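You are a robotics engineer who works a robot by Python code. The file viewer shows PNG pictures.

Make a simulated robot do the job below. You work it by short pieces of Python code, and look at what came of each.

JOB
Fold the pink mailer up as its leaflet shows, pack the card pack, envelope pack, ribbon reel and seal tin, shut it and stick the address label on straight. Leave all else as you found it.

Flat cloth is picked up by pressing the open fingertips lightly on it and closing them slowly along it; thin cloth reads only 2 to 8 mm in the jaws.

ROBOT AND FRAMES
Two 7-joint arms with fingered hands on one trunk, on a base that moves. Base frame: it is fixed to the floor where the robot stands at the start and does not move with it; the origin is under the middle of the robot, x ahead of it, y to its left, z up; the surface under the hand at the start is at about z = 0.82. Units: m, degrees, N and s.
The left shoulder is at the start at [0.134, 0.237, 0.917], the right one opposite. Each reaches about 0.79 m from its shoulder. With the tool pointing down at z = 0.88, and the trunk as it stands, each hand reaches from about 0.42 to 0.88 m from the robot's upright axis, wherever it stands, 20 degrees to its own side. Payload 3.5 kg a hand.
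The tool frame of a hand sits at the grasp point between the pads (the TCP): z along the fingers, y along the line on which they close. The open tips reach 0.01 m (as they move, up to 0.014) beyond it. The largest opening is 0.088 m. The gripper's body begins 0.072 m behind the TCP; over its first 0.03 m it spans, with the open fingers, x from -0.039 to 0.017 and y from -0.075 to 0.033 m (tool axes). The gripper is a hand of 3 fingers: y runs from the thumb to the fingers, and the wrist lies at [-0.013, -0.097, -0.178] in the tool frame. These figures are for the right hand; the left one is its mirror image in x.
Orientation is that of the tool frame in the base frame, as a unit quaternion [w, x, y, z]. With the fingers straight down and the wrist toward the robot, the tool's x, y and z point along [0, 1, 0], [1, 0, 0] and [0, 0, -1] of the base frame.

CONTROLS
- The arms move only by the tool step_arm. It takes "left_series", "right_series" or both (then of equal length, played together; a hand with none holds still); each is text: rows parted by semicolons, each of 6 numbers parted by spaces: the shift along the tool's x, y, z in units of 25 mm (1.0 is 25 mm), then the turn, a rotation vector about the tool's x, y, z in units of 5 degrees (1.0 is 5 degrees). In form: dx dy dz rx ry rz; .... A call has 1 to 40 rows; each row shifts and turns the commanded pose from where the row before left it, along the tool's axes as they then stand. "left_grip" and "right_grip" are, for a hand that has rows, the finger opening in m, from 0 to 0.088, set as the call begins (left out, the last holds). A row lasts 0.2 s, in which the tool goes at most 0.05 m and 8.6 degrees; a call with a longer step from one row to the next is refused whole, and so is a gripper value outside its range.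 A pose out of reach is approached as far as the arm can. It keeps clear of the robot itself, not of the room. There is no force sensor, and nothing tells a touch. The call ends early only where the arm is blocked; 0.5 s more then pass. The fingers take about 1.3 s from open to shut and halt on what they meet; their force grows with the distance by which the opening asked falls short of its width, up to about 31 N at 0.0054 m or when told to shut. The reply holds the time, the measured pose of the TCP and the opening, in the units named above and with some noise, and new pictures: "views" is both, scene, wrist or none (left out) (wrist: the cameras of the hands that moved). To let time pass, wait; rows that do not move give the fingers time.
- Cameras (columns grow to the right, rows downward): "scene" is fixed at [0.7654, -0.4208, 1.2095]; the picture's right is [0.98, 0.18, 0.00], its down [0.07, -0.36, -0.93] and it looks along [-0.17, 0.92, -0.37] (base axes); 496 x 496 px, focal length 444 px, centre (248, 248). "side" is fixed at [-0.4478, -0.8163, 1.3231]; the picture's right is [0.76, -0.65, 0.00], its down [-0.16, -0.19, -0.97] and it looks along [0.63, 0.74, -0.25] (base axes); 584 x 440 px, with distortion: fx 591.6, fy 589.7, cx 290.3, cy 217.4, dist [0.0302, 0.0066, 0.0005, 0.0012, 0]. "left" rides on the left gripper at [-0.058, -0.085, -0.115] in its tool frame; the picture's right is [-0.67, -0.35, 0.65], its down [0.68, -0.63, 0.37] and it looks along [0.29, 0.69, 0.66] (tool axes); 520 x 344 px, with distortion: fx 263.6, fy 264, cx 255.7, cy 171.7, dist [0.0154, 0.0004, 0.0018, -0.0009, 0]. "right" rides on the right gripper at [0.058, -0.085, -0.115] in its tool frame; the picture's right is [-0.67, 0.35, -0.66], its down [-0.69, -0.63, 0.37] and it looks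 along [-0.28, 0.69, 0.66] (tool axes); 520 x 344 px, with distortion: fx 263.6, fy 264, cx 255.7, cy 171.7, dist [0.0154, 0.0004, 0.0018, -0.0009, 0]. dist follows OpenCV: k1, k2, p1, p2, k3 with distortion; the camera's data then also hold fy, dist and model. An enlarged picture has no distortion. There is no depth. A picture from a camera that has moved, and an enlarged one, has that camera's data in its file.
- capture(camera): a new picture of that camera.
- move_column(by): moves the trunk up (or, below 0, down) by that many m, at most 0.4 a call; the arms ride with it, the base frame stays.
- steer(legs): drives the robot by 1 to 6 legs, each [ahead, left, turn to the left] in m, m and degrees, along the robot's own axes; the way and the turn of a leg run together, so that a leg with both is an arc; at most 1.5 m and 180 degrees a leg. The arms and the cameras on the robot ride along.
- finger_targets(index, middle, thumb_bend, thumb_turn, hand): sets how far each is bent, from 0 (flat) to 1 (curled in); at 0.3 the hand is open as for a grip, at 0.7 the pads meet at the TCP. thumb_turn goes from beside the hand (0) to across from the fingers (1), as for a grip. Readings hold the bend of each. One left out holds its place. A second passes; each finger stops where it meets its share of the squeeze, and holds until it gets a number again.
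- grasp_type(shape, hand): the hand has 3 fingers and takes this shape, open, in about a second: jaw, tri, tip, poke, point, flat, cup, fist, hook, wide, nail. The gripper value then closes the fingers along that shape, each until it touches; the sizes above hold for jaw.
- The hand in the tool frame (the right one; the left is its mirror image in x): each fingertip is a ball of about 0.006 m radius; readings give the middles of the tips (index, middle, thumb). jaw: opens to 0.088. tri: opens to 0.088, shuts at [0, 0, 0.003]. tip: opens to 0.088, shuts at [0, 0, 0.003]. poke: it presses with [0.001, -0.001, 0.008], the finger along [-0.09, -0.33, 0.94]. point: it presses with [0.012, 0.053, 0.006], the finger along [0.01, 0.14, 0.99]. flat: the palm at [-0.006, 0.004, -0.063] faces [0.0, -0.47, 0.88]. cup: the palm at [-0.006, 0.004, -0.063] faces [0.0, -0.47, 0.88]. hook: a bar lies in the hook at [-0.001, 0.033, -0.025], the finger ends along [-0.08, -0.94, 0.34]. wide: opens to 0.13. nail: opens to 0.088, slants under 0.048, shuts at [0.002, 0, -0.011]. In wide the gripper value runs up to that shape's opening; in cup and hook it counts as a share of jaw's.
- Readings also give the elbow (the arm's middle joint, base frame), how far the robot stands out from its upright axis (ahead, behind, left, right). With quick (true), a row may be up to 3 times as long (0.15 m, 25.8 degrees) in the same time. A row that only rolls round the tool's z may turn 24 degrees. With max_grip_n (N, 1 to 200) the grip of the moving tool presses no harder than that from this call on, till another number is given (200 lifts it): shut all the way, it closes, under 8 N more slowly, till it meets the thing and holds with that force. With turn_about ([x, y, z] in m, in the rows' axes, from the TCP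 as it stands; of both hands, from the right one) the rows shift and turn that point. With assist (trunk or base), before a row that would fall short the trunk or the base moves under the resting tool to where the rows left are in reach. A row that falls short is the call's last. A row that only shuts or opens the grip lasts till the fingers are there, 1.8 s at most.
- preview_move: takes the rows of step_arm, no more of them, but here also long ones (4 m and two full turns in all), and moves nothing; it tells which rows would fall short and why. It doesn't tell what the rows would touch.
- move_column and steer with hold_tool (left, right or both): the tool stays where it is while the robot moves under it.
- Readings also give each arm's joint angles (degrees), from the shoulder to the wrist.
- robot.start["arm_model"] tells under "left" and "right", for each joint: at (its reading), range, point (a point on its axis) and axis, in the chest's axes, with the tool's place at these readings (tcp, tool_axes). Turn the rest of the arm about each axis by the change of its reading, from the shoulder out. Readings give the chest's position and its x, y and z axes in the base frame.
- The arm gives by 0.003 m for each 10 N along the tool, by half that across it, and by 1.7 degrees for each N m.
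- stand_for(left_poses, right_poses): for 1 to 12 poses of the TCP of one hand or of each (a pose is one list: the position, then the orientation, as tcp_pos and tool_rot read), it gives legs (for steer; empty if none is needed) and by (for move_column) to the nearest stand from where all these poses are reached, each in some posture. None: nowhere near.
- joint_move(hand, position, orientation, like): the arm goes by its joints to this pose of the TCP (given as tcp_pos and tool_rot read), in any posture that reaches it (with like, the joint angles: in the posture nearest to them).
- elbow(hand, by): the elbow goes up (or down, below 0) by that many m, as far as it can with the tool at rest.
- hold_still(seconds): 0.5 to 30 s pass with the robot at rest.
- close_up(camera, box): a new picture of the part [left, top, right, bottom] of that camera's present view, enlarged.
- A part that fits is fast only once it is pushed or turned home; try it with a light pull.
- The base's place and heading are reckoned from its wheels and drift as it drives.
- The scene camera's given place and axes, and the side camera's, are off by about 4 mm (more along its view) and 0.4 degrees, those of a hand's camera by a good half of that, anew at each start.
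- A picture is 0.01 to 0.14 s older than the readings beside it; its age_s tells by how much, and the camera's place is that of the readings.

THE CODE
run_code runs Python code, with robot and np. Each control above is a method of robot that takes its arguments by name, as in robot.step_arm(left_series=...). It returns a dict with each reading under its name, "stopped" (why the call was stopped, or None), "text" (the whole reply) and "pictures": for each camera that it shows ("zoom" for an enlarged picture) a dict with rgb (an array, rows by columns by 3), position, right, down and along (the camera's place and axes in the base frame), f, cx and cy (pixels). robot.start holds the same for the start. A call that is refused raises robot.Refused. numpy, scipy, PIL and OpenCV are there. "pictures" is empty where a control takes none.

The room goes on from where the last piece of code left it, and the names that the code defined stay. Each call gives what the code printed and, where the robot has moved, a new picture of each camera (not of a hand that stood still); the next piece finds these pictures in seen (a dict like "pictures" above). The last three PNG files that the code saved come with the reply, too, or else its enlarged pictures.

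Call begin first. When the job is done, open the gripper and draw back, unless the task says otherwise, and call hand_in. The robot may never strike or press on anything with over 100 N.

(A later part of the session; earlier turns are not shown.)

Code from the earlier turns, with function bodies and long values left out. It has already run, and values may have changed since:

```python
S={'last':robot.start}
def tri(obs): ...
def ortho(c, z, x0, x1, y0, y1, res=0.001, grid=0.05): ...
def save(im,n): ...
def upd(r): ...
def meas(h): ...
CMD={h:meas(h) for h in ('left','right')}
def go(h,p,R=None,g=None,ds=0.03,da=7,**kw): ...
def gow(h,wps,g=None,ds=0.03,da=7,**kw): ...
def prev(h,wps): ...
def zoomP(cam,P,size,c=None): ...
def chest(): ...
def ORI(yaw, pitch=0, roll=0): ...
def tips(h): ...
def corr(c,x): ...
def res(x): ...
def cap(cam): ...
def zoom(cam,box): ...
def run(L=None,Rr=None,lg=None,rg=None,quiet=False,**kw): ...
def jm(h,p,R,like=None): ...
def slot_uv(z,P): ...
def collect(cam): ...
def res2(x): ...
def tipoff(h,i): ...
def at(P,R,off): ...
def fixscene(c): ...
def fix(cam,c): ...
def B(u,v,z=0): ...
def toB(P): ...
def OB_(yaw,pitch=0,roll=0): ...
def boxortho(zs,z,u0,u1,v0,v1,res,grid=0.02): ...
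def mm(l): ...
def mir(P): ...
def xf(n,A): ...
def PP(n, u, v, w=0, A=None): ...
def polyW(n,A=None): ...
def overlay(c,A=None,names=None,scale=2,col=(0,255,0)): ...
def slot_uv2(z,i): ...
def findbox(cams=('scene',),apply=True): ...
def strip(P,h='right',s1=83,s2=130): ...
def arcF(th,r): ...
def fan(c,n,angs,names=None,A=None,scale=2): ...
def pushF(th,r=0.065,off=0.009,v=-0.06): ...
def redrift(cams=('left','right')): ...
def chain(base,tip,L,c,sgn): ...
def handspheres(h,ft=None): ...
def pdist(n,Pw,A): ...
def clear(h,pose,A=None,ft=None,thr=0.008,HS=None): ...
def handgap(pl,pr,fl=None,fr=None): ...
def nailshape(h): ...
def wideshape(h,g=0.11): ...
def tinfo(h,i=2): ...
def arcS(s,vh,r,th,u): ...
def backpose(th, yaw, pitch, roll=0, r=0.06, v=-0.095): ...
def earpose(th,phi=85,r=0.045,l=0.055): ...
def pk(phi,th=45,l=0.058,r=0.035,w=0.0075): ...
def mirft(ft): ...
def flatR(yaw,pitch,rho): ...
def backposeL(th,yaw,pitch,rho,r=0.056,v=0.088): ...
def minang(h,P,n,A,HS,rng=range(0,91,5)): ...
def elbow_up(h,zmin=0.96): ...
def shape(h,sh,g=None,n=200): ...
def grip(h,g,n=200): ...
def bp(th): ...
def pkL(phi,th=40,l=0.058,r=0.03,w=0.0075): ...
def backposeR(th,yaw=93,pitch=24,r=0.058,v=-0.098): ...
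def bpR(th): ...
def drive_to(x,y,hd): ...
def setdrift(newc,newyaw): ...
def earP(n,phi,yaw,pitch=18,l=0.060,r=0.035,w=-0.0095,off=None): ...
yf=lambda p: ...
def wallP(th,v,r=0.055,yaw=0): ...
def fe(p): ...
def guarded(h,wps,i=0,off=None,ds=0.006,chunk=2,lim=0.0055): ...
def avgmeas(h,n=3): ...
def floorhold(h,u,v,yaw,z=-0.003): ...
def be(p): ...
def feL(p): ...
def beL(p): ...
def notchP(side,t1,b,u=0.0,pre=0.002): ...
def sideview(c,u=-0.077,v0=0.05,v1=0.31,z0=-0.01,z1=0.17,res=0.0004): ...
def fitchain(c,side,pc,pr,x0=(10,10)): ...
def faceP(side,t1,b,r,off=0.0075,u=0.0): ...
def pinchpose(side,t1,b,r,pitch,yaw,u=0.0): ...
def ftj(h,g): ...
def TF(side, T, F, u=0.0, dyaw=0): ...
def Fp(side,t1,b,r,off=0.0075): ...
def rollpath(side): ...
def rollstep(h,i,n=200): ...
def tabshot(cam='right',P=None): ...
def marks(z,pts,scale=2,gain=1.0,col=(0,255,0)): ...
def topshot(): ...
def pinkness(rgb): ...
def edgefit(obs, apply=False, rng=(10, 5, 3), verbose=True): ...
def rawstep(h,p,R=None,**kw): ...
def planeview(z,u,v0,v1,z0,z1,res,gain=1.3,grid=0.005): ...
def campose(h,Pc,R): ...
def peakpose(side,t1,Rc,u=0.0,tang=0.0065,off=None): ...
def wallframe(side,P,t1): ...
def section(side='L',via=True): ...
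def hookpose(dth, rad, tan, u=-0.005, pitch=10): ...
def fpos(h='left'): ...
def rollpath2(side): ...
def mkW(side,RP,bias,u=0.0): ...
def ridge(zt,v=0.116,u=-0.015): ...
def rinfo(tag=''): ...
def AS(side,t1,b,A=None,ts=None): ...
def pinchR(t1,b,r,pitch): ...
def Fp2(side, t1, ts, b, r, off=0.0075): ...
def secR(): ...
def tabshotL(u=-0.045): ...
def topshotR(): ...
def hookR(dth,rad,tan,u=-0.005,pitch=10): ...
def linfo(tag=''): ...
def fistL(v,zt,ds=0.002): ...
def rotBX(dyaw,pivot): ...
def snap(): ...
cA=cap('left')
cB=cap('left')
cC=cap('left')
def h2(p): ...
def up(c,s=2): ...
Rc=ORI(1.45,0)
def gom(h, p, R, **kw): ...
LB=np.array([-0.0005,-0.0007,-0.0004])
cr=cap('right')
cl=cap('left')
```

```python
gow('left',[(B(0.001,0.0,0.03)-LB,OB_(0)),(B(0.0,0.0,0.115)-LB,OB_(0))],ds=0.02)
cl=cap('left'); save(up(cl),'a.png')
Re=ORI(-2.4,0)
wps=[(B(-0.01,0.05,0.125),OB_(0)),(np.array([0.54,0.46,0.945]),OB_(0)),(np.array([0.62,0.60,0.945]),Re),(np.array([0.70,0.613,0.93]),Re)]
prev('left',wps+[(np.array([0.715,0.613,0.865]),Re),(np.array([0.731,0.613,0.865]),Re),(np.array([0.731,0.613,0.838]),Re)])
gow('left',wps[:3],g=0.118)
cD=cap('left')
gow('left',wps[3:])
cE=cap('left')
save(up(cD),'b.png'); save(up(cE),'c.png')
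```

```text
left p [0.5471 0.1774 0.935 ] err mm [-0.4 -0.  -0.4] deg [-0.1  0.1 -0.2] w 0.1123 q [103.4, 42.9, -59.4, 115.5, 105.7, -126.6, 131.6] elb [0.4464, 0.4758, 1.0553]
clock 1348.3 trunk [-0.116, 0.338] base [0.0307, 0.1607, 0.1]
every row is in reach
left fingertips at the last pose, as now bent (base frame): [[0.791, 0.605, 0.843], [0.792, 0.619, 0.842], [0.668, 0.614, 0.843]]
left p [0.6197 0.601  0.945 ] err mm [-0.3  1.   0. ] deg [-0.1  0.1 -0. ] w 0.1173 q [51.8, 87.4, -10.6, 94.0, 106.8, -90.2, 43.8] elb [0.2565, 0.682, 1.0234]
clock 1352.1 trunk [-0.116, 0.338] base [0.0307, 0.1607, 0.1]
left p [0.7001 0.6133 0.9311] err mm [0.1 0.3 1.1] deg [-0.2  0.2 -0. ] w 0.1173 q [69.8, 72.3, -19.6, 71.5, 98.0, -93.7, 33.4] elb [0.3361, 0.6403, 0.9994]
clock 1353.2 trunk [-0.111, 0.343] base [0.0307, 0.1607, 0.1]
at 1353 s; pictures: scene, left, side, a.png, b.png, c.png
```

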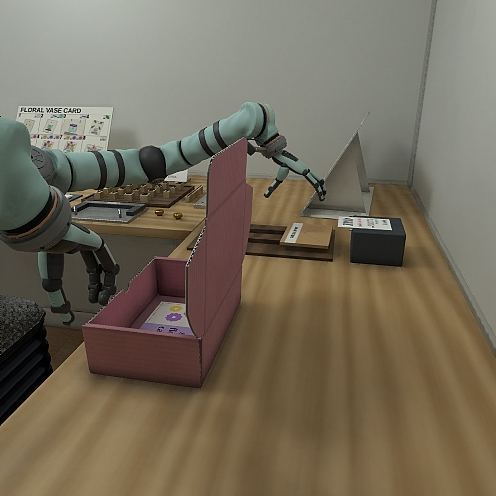

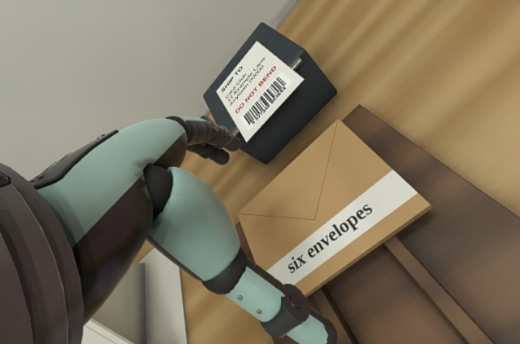

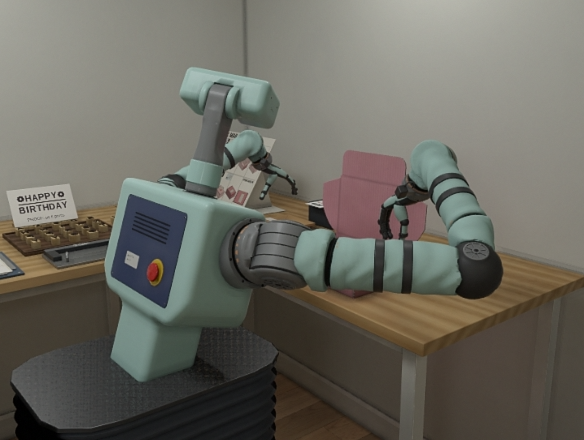

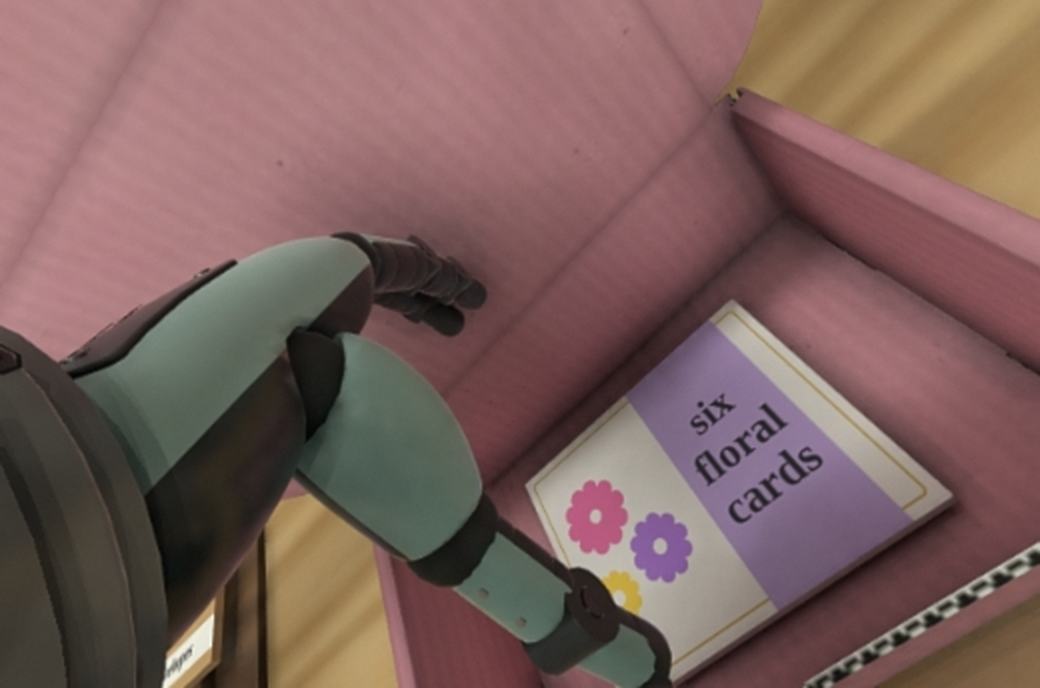

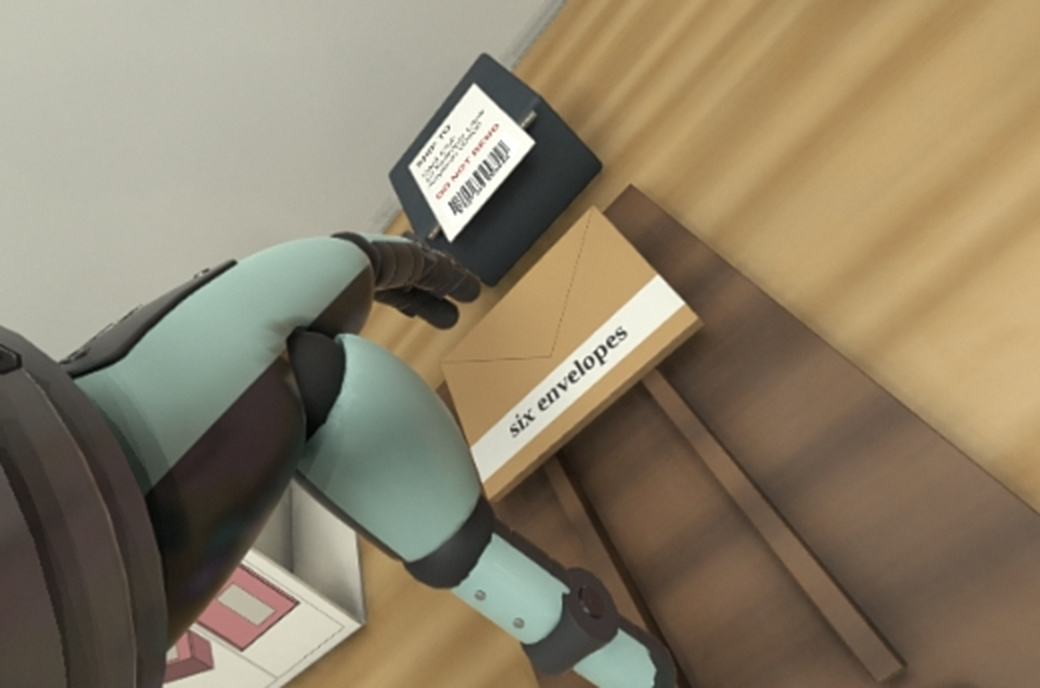

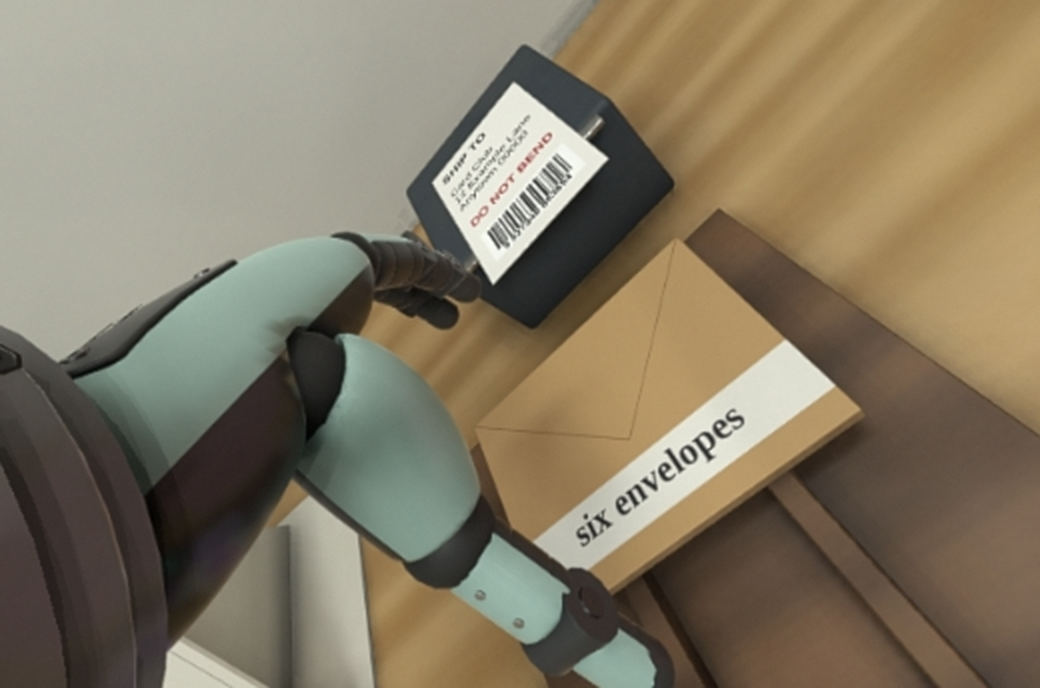

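```python
picks2={
'env_fr':[(cA,(683,134)),(cB,(606,84)),(cC,(711,51)),(cD,(594,205)),(cE,(677,239))],
'env_fl':[(cA,(521,293)),(cB,(478,222)),(cC,(521,148)),(cD,(440,362)),(cE,(476,427))],
'env_nr':[(cA,(803,224)),(cB,(683,145)),(cC,(710,207)),(cD,(699,316)),(cE,(861,410))],
'lab_nr':[(cD,(535,143)),(cE,(607,158))],
'lab_nl':[(cD,(450,242)),(cE,(494,284))],
'lab_fr':[(cD,(475,84)),(cE,(515,82))],
'lab_fl':[(cD,(408,168)),(cE,(433,181))],
'disp_nrb':[(cD,(602,168)),(cE,(674,185))],
'disp_nlb':[(cD,(493,287)),(cE,(532,328))],
}
for k,v in picks2.items():
    p,r=tri([(c,*h2(p)) for c,p in v]); print(k,p.round(4),np.round(np.array(r)*1000,1))
save(np.hstack([ortho(cD,0.848,0.65,0.82,0.52,0.72,0.0004,0.02),ortho(cE,0.848,0.65,0.82,0.52,0.72,0.0004,0.02)]),'a.png')
z=zoomP('scene',np.array([0.80,0.56,0.87]),125); save(up(z),'b.png'); zS=z
```

```text
env_fr [0.7832 0.539  0.8495] [0.6 1.  0.5 0.1 0.4]
env_fl [0.789  0.6802 0.8531] [1.4 0.3 0.9 0.3 1.4]
env_nr [0.6753 0.546  0.8481] [0.6 0.8 1.  0.3 0.6]
lab_nr [0.8066 0.5361 0.8936] [0.5 0.5]
lab_nl [0.8057 0.6118 0.8956] [0.4 0.4]
lab_fr [0.9183 0.5312 0.8958] [0.4 0.4]
lab_fl [0.9214 0.6077 0.8964] [1.3 1.3]
disp_nrb [0.8371 0.515  0.8224] [0.6 0.6]
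disp_nlb [0.8513 0.6331 0.8144] [0.2 0.2]
at 1353 s; pictures: a.png, b.png
```

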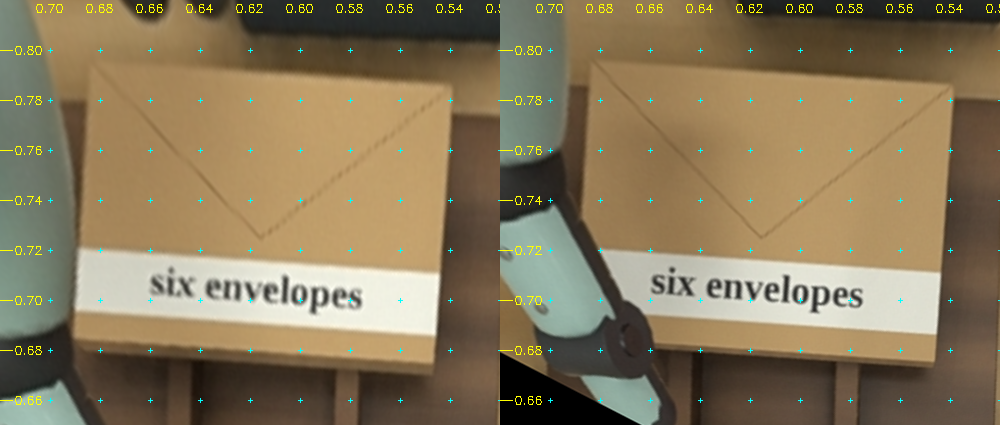

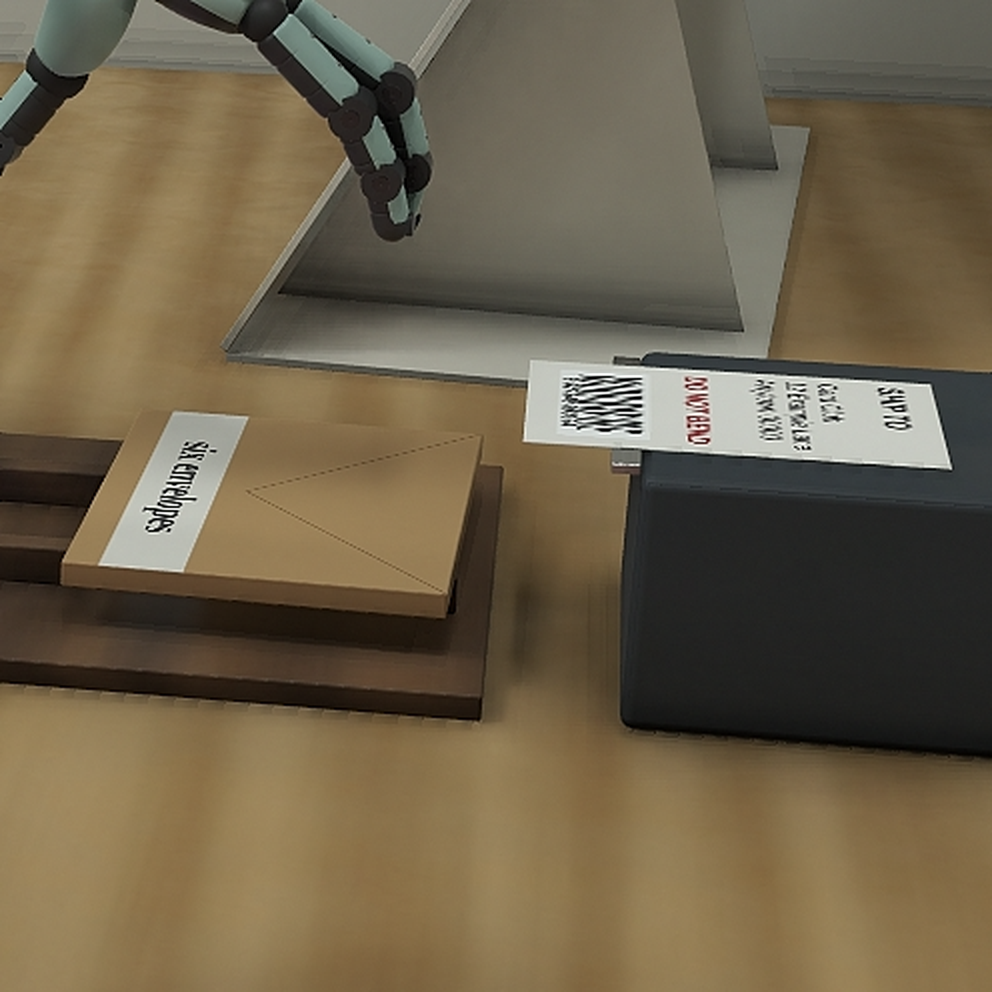

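```python
Re=ORI(-3.0,0)
LB=np.array([-0.0003,0,0.0002])
gow('left',[(np.array([0.712,0.6135,0.862])-LB,Re),(np.array([0.734,0.6125,0.856])-LB,Re)],g=0.122,ds=0.015)
print(tips('left'))
go('left',np.array([0.734,0.6125,0.8385])-LB,Re,ds=0.005)
print(tips('left'))
z=zoomP('scene',np.array([0.74,0.6,0.86]),100); save(up(z),'b.png')
c=cap('left'); save(marks(c,list(tips('left')),2,1.0),'a.png')
```

```text
left p [0.734  0.6113 0.8567] err mm [-0.3 -1.2  0.9] deg [-0.1  0.2  0.1] w 0.1215 q [68.3, 64.0, -21.2, 62.3, 88.9, -83.3, 24.2] elb [0.3547, 0.6144, 0.9641]
clock 1355.6 trunk [-0.111, 0.343] base [0.0307, 0.1607, 0.1]
[[0.8002 0.6031 0.8651]
 [0.8019 0.6167 0.864 ]
 [0.6674 0.6155 0.8661]]
left p [0.7327 0.6117 0.8386] err mm [-1.6 -0.8  0.3] deg [-0.1  0.2  0.1] w 0.1215 q [66.5, 63.4, -21.2, 62.4, 87.8, -81.0, 23.3] elb [0.355, 0.6185, 0.9557]
clock 1356.7 trunk [-0.111, 0.343] base [0.0307, 0.1607, 0.1]
[[0.7989 0.6035 0.847 ]
 [0.8006 0.6171 0.8459]
 [0.6661 0.6159 0.848 ]]
at 1357 s; pictures: scene, left, side, b.png, a.png
```

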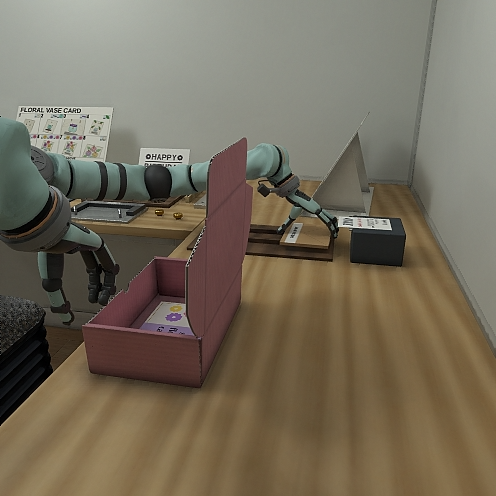

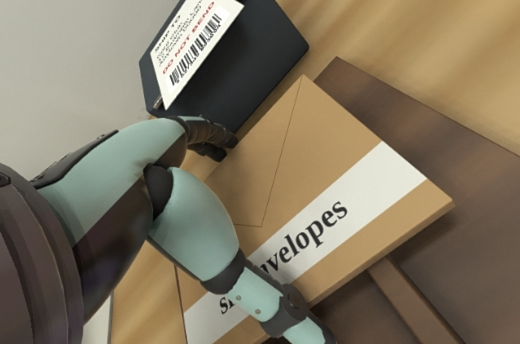

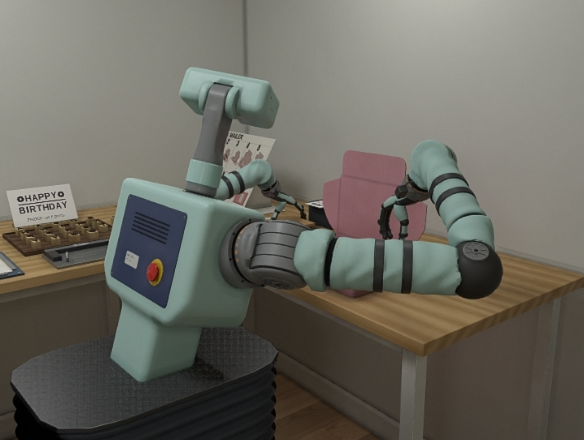

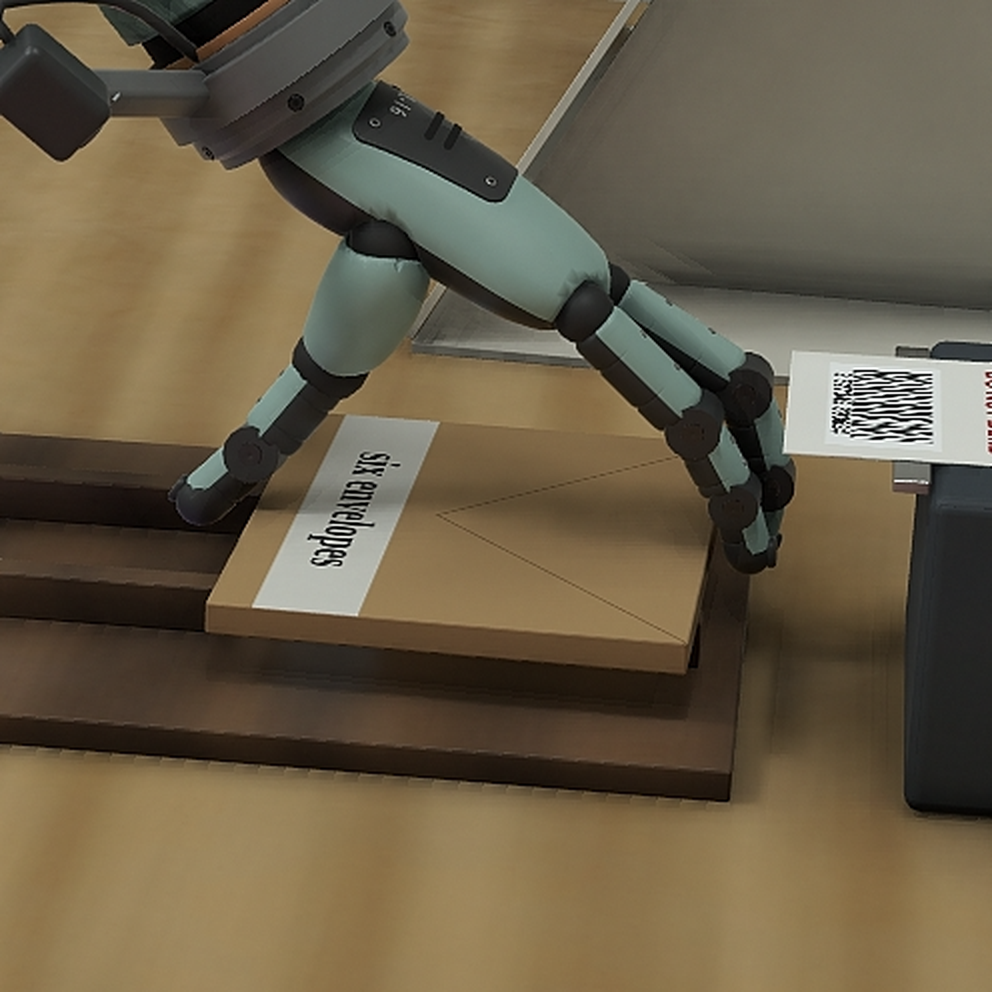

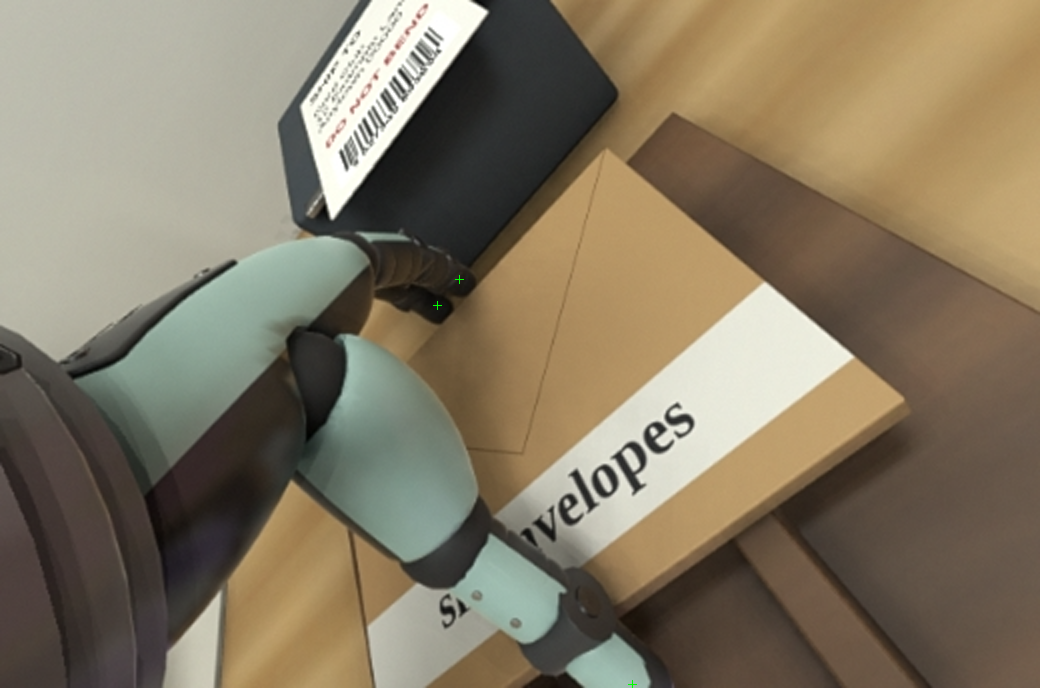

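```python
go('left',np.array([0.7345,0.6125,0.837])-LB,Re,ds=0.005)
grip('left',0.09,15)
print(S['last']['left_width'],tips('left'))
z=zoomP('scene',np.array([0.74,0.6,0.86]),100); save(up(z),'a.png')
go('left',CMD['left'][0]+np.array([0,0,0.014]),Re,ds=0.005)
print(S['last']['left_width'],tips('left'))
z=zoomP('scene',np.array([0.74,0.6,0.86]),100); save(up(z),'b.png')
upd(robot.hold_still(seconds=2))
print(S['last']['left_width'],tips('left'))
z=zoomP('scene',np.array([0.74,0.6,0.86]),100); save(up(z),'c.png')
```

```text
left p [0.7337 0.611  0.837 ] err mm [-1.1 -1.5  0.2] deg [-0.1  0.2  0.1] w 0.1215 q [66.4, 63.2, -21.2, 62.1, 87.7, -80.7, 23.0] elb [0.3538, 0.6187, 0.9567]
clock 1357.2 trunk [-0.111, 0.343] base [0.0307, 0.1607, 0.1]
0.1075 [[0.7916 0.6023 0.8414]
 [0.7927 0.617  0.8403]
 [0.6722 0.6137 0.8434]]
left p [0.7338 0.6123 0.8508] err mm [-1.  -0.2  0. ] deg [-0.1  0.2  0.1] w 0.1069 q [67.8, 63.8, -21.1, 62.0, 88.6, -82.6, 23.7] elb [0.3563, 0.6159, 0.9623]
clock 1359.5 trunk [-0.111, 0.343] base [0.0307, 0.1607, 0.1]
0.1069 [[0.7914 0.6037 0.8538]
 [0.7926 0.6183 0.8526]
 [0.6741 0.6156 0.8554]]
0.1069 [[0.7914 0.6037 0.8539]
 [0.7926 0.6183 0.8527]
 [0.6741 0.6156 0.8555]]
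at 1361 s; pictures: scene, left, side, a.png, b.png, c.png
```

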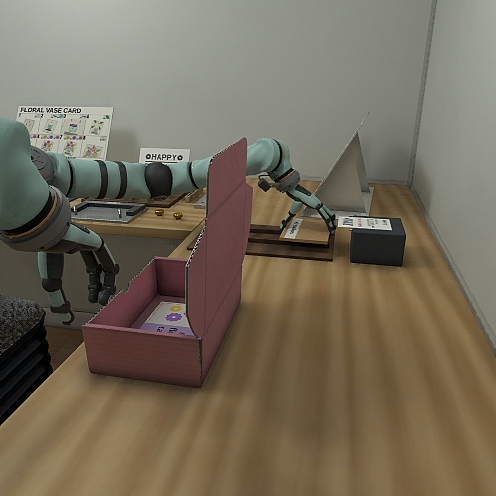

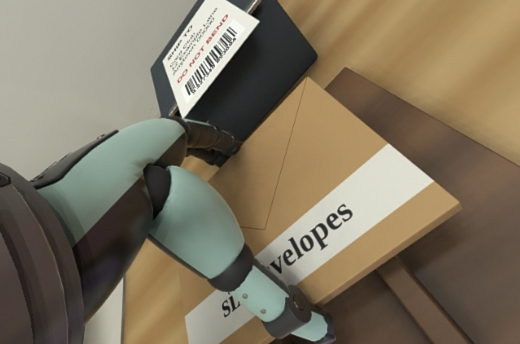

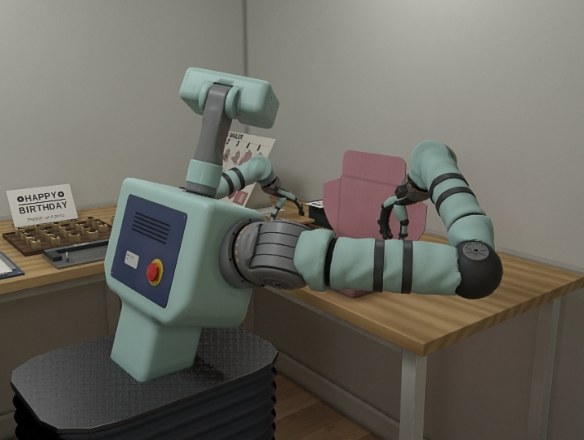

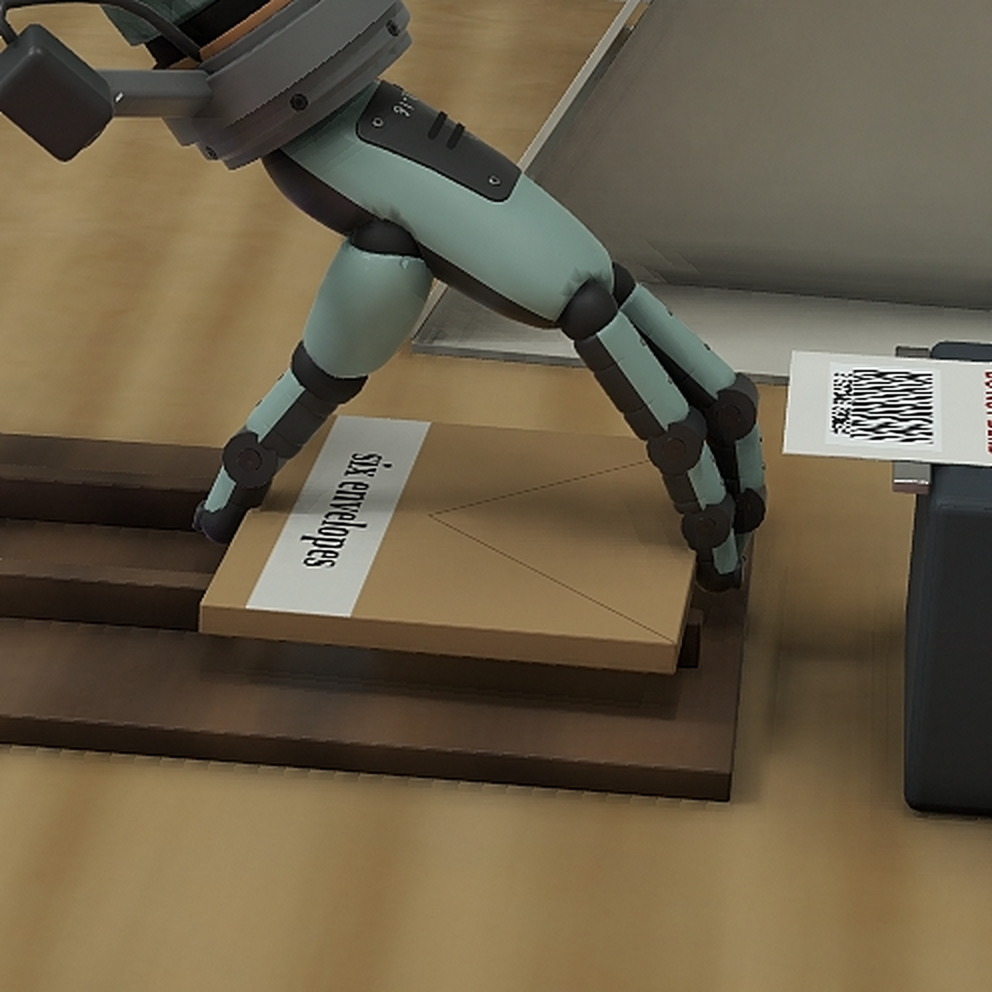

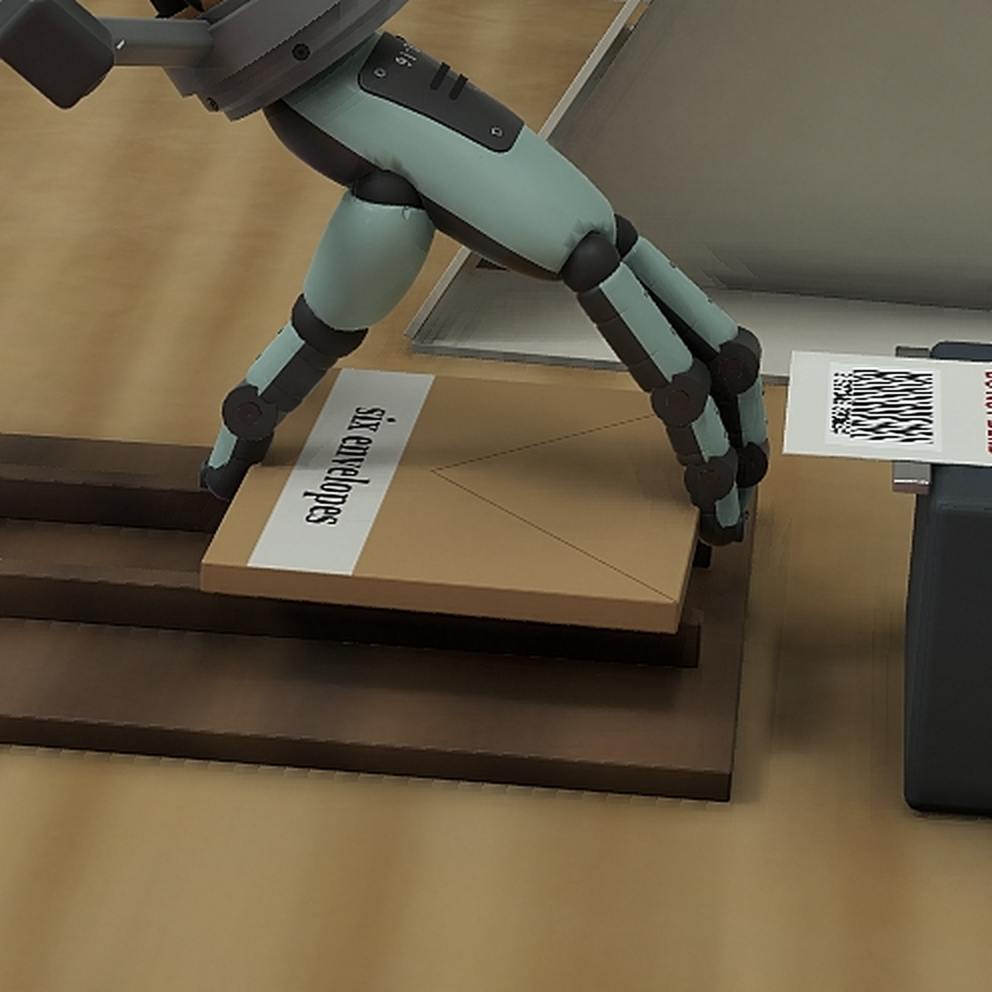

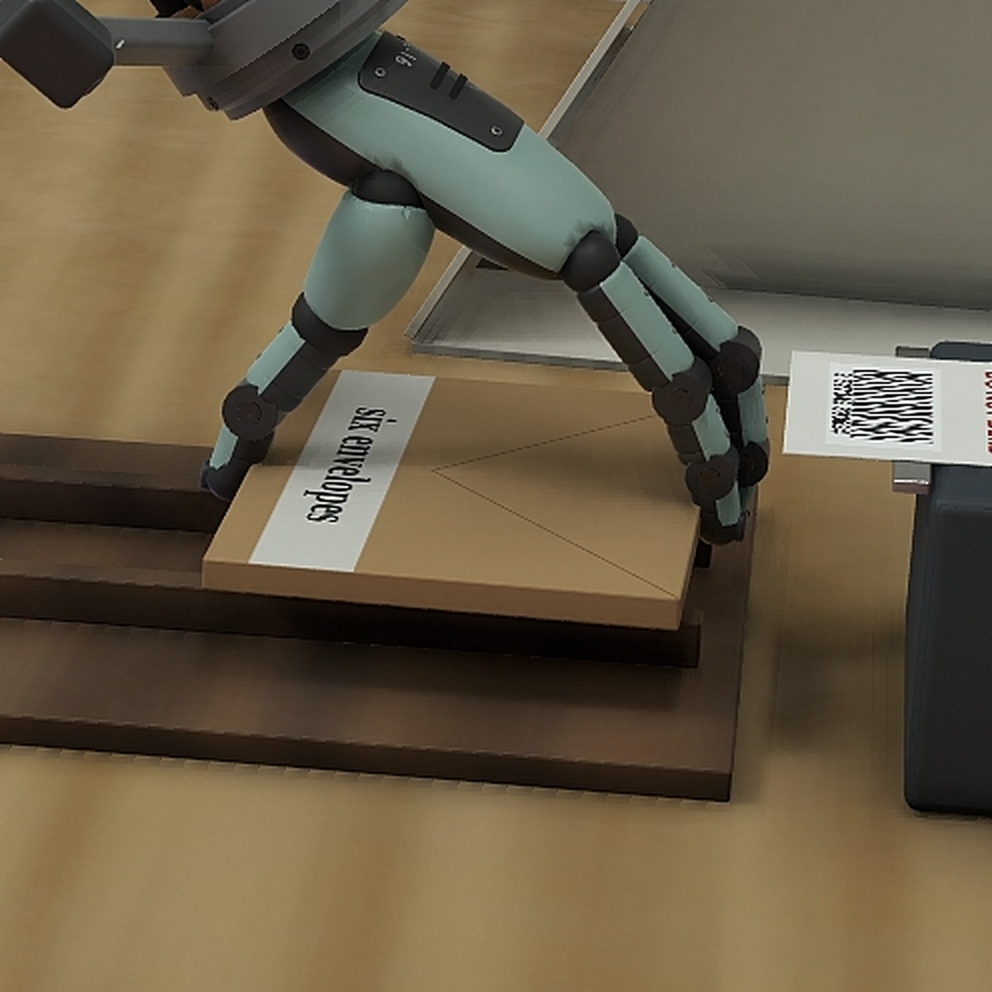

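```python
gow('left',[(np.array([0.70,0.613,0.865]),Re),(np.array([0.66,0.61,0.905]),Re),(np.array([0.55,0.56,0.93]),Re),(np.array([0.538,0.44,0.935]),OB_(0)),(B(-0.010,0.0,0.115),OB_(0))],ds=0.018)
print(S['last']['left_width'])
cl=cap('left'); save(up(cl),'a.png')
gow('left',[(B(0.003,-0.001,0.11)-LB,OB_(0)),(B(0.003,-0.001,0.03)-LB,OB_(0))],ds=0.012)
print(toB(meas('left')[0]), [toB(t) for t in tips('left')])
cr=cap('right'); cl=cap('left')
save(up(cr),'c.png'); save(up(cl),'b.png')
```

```text
left p [0.5373 0.1757 0.9363] err mm [ 0.3 -1.3  1.3] deg [-0.2  0.2 -0.3] w 0.1067 q [106.2, 43.7, -60.6, 117.4, 108.2, -126.6, 134.2] elb [0.4493, 0.4746, 1.0612]
clock 1369.5 trunk [-0.111, 0.343] base [0.0307, 0.1607, 0.1]
0.1067
left p [0.5511 0.1749 0.8492] err mm [ 0.8 -0.8 -0.6] deg [-0.1 -0.1  0.1] w 0.106 q [93.3, 39.9, -63.0, 117.0, 91.3, -123.2, 130.9] elb [0.4475, 0.4761, 0.9916]
clock 1371.7 trunk [-0.111, 0.343] base [0.0307, 0.1607, 0.1]
[ 0.0041 -0.0017  0.0292] [array([ 0.0621, -0.0073,  0.0325]), array([0.0618, 0.0081, 0.0315]), array([-0.0555, -0.0007,  0.0331])]
at 1372 s; pictures: scene, left, side, a.png, c.png, b.png
```

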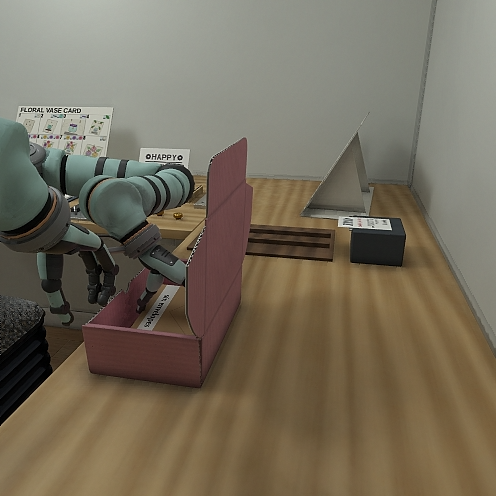

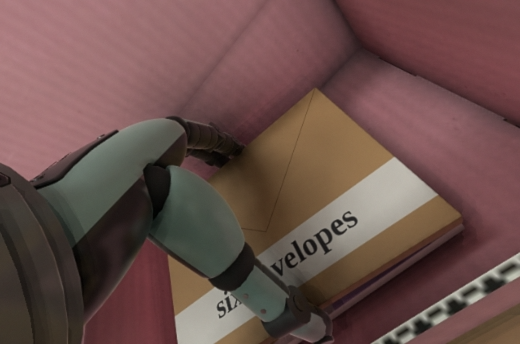

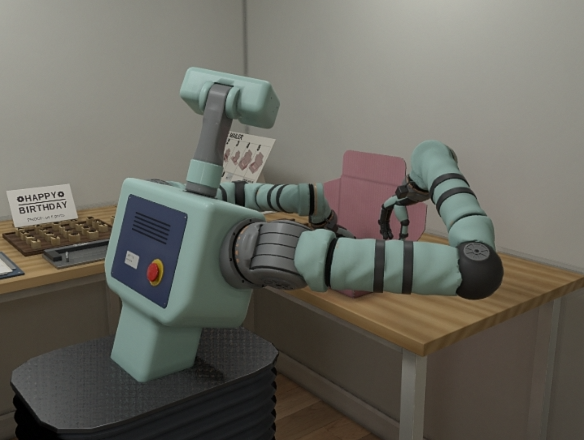

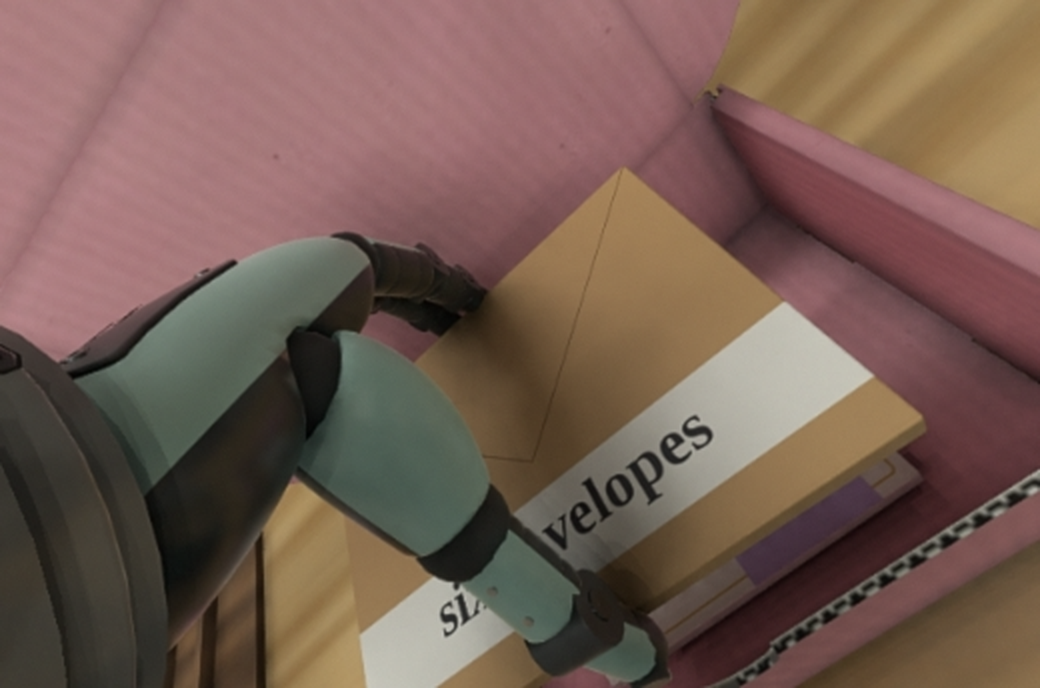

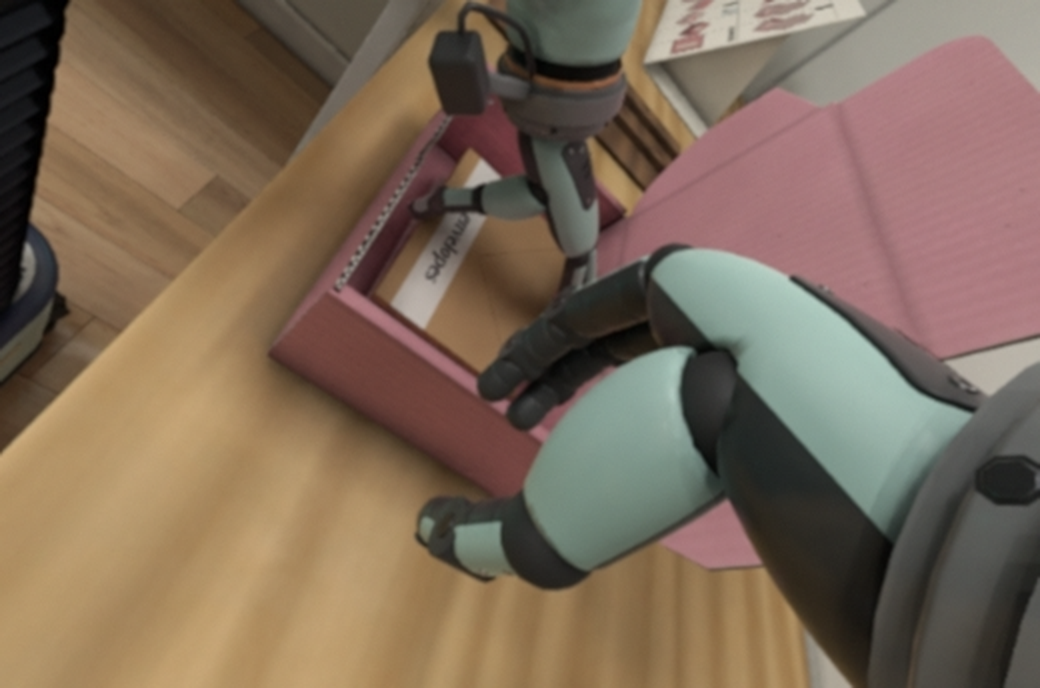

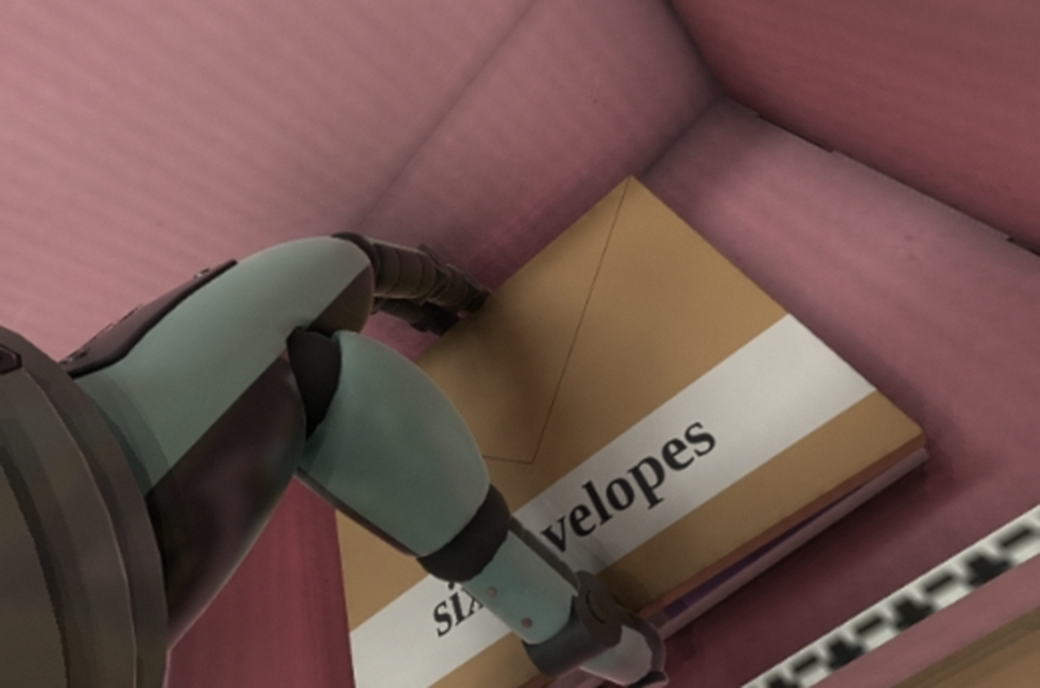

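```python
gow('left',[(B(0.003,-0.001,0.0145)-LB,OB_(0))],ds=0.004)
print(toB(meas('left')[0]), [toB(t) for t in tips('left')])
grip('left',0.116,15)
print(S['last']['left_width'],[toB(t) for t in tips('left')])
gow('left',[(B(0.001,-0.001,0.03)-LB,OB_(0))],ds=0.006)
gow('left',[(B(0.0,0.0,0.115)-LB,OB_(0))],ds=0.02)
cStack=cap('left'); save(up(cStack),'a.png')
wps=[(B(-0.01,0.05,0.125),OB_(0)),(np.array([0.53,0.46,0.945]),OB_(0)),(np.array([0.47,0.66,0.94]),ORI(0,0))]
prev('left',wps)
gow('left',wps[:2])
grip('left',0.09,200)
shape('left','jaw',0.075)
go('left',*wps[2])
cF=cap('left'); save(up(cF),'b.png')
```

```text
left p [0.5494 0.174  0.8351] err mm [-0.9 -1.7  0.8] deg [-0.1 -0.1  0.1] w 0.1063 q [91.4, 39.3, -63.8, 116.8, 88.3, -122.1, 130.4] elb [0.4462, 0.4762, 0.9809]
clock 1372.8 trunk [-0.111, 0.343] base [0.0307, 0.1607, 0.1]
[ 0.0025 -0.0027  0.0151] [array([ 0.0605, -0.0082,  0.0184]), array([0.0604, 0.0063, 0.0177]), array([-0.0582, -0.0031,  0.0186])]
0.1189 [array([ 0.0655, -0.0071,  0.0219]), array([0.0661, 0.0066, 0.0203]), array([-0.0611, -0.002 ,  0.0213])]
left p [0.5489 0.1747 0.85  ] err mm [ 0.6 -1.   0.2] deg [-0.  -0.2  0.1] w 0.1164 q [92.9, 39.6, -62.5, 117.4, 91.6, -124.3, 131.6] elb [0.4487, 0.4745, 0.99]
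clock 1375.1 trunk [-0.111, 0.343] base [0.0307, 0.1607, 0.1]
left p [0.5474 0.1761 0.9351] err mm [ 0.1 -0.6  0.3] deg [-0.1 -0.1  0.1] w 0.1164 q [105.0, 42.9, -59.1, 115.5, 107.5, -128.1, 133.0] elb [0.4489, 0.4727, 1.0547]
clock 1376.6 trunk [-0.111, 0.343] base [0.0307, 0.1607, 0.1]
every row is in reach
left fingertips at the last pose, as now bent (base frame): [[0.533, 0.654, 0.947], [0.534, 0.668, 0.945], [0.406, 0.659, 0.947]]
left p [0.5277 0.4599 0.9455] err mm [-2.3 -0.1  0.5] deg [-0.2 -0.2  0.1] w 0.1164 q [55.5, 94.9, -14.4, 128.4, 107.3, -94.6, 81.2] elb [0.2451, 0.6845, 1.057]
clock 1379.5 trunk [-0.111, 0.343] base [0.0307, 0.1607, 0.1]
left p [0.4706 0.6592 0.941 ] err mm [ 0.6 -0.8  1. ] deg [ 0.1  0.2 -0.2] w 0.0765 q [3.0, 75.1, 50.1, 112.3, 115.9, -111.0, 47.1] elb [0.1399, 0.7032, 0.95]
clock 1385.0 trunk [-0.111, 0.343] base [0.0307, 0.1607, 0.1]
at 1385 s; pictures: scene, left, side, a.png, b.png
```

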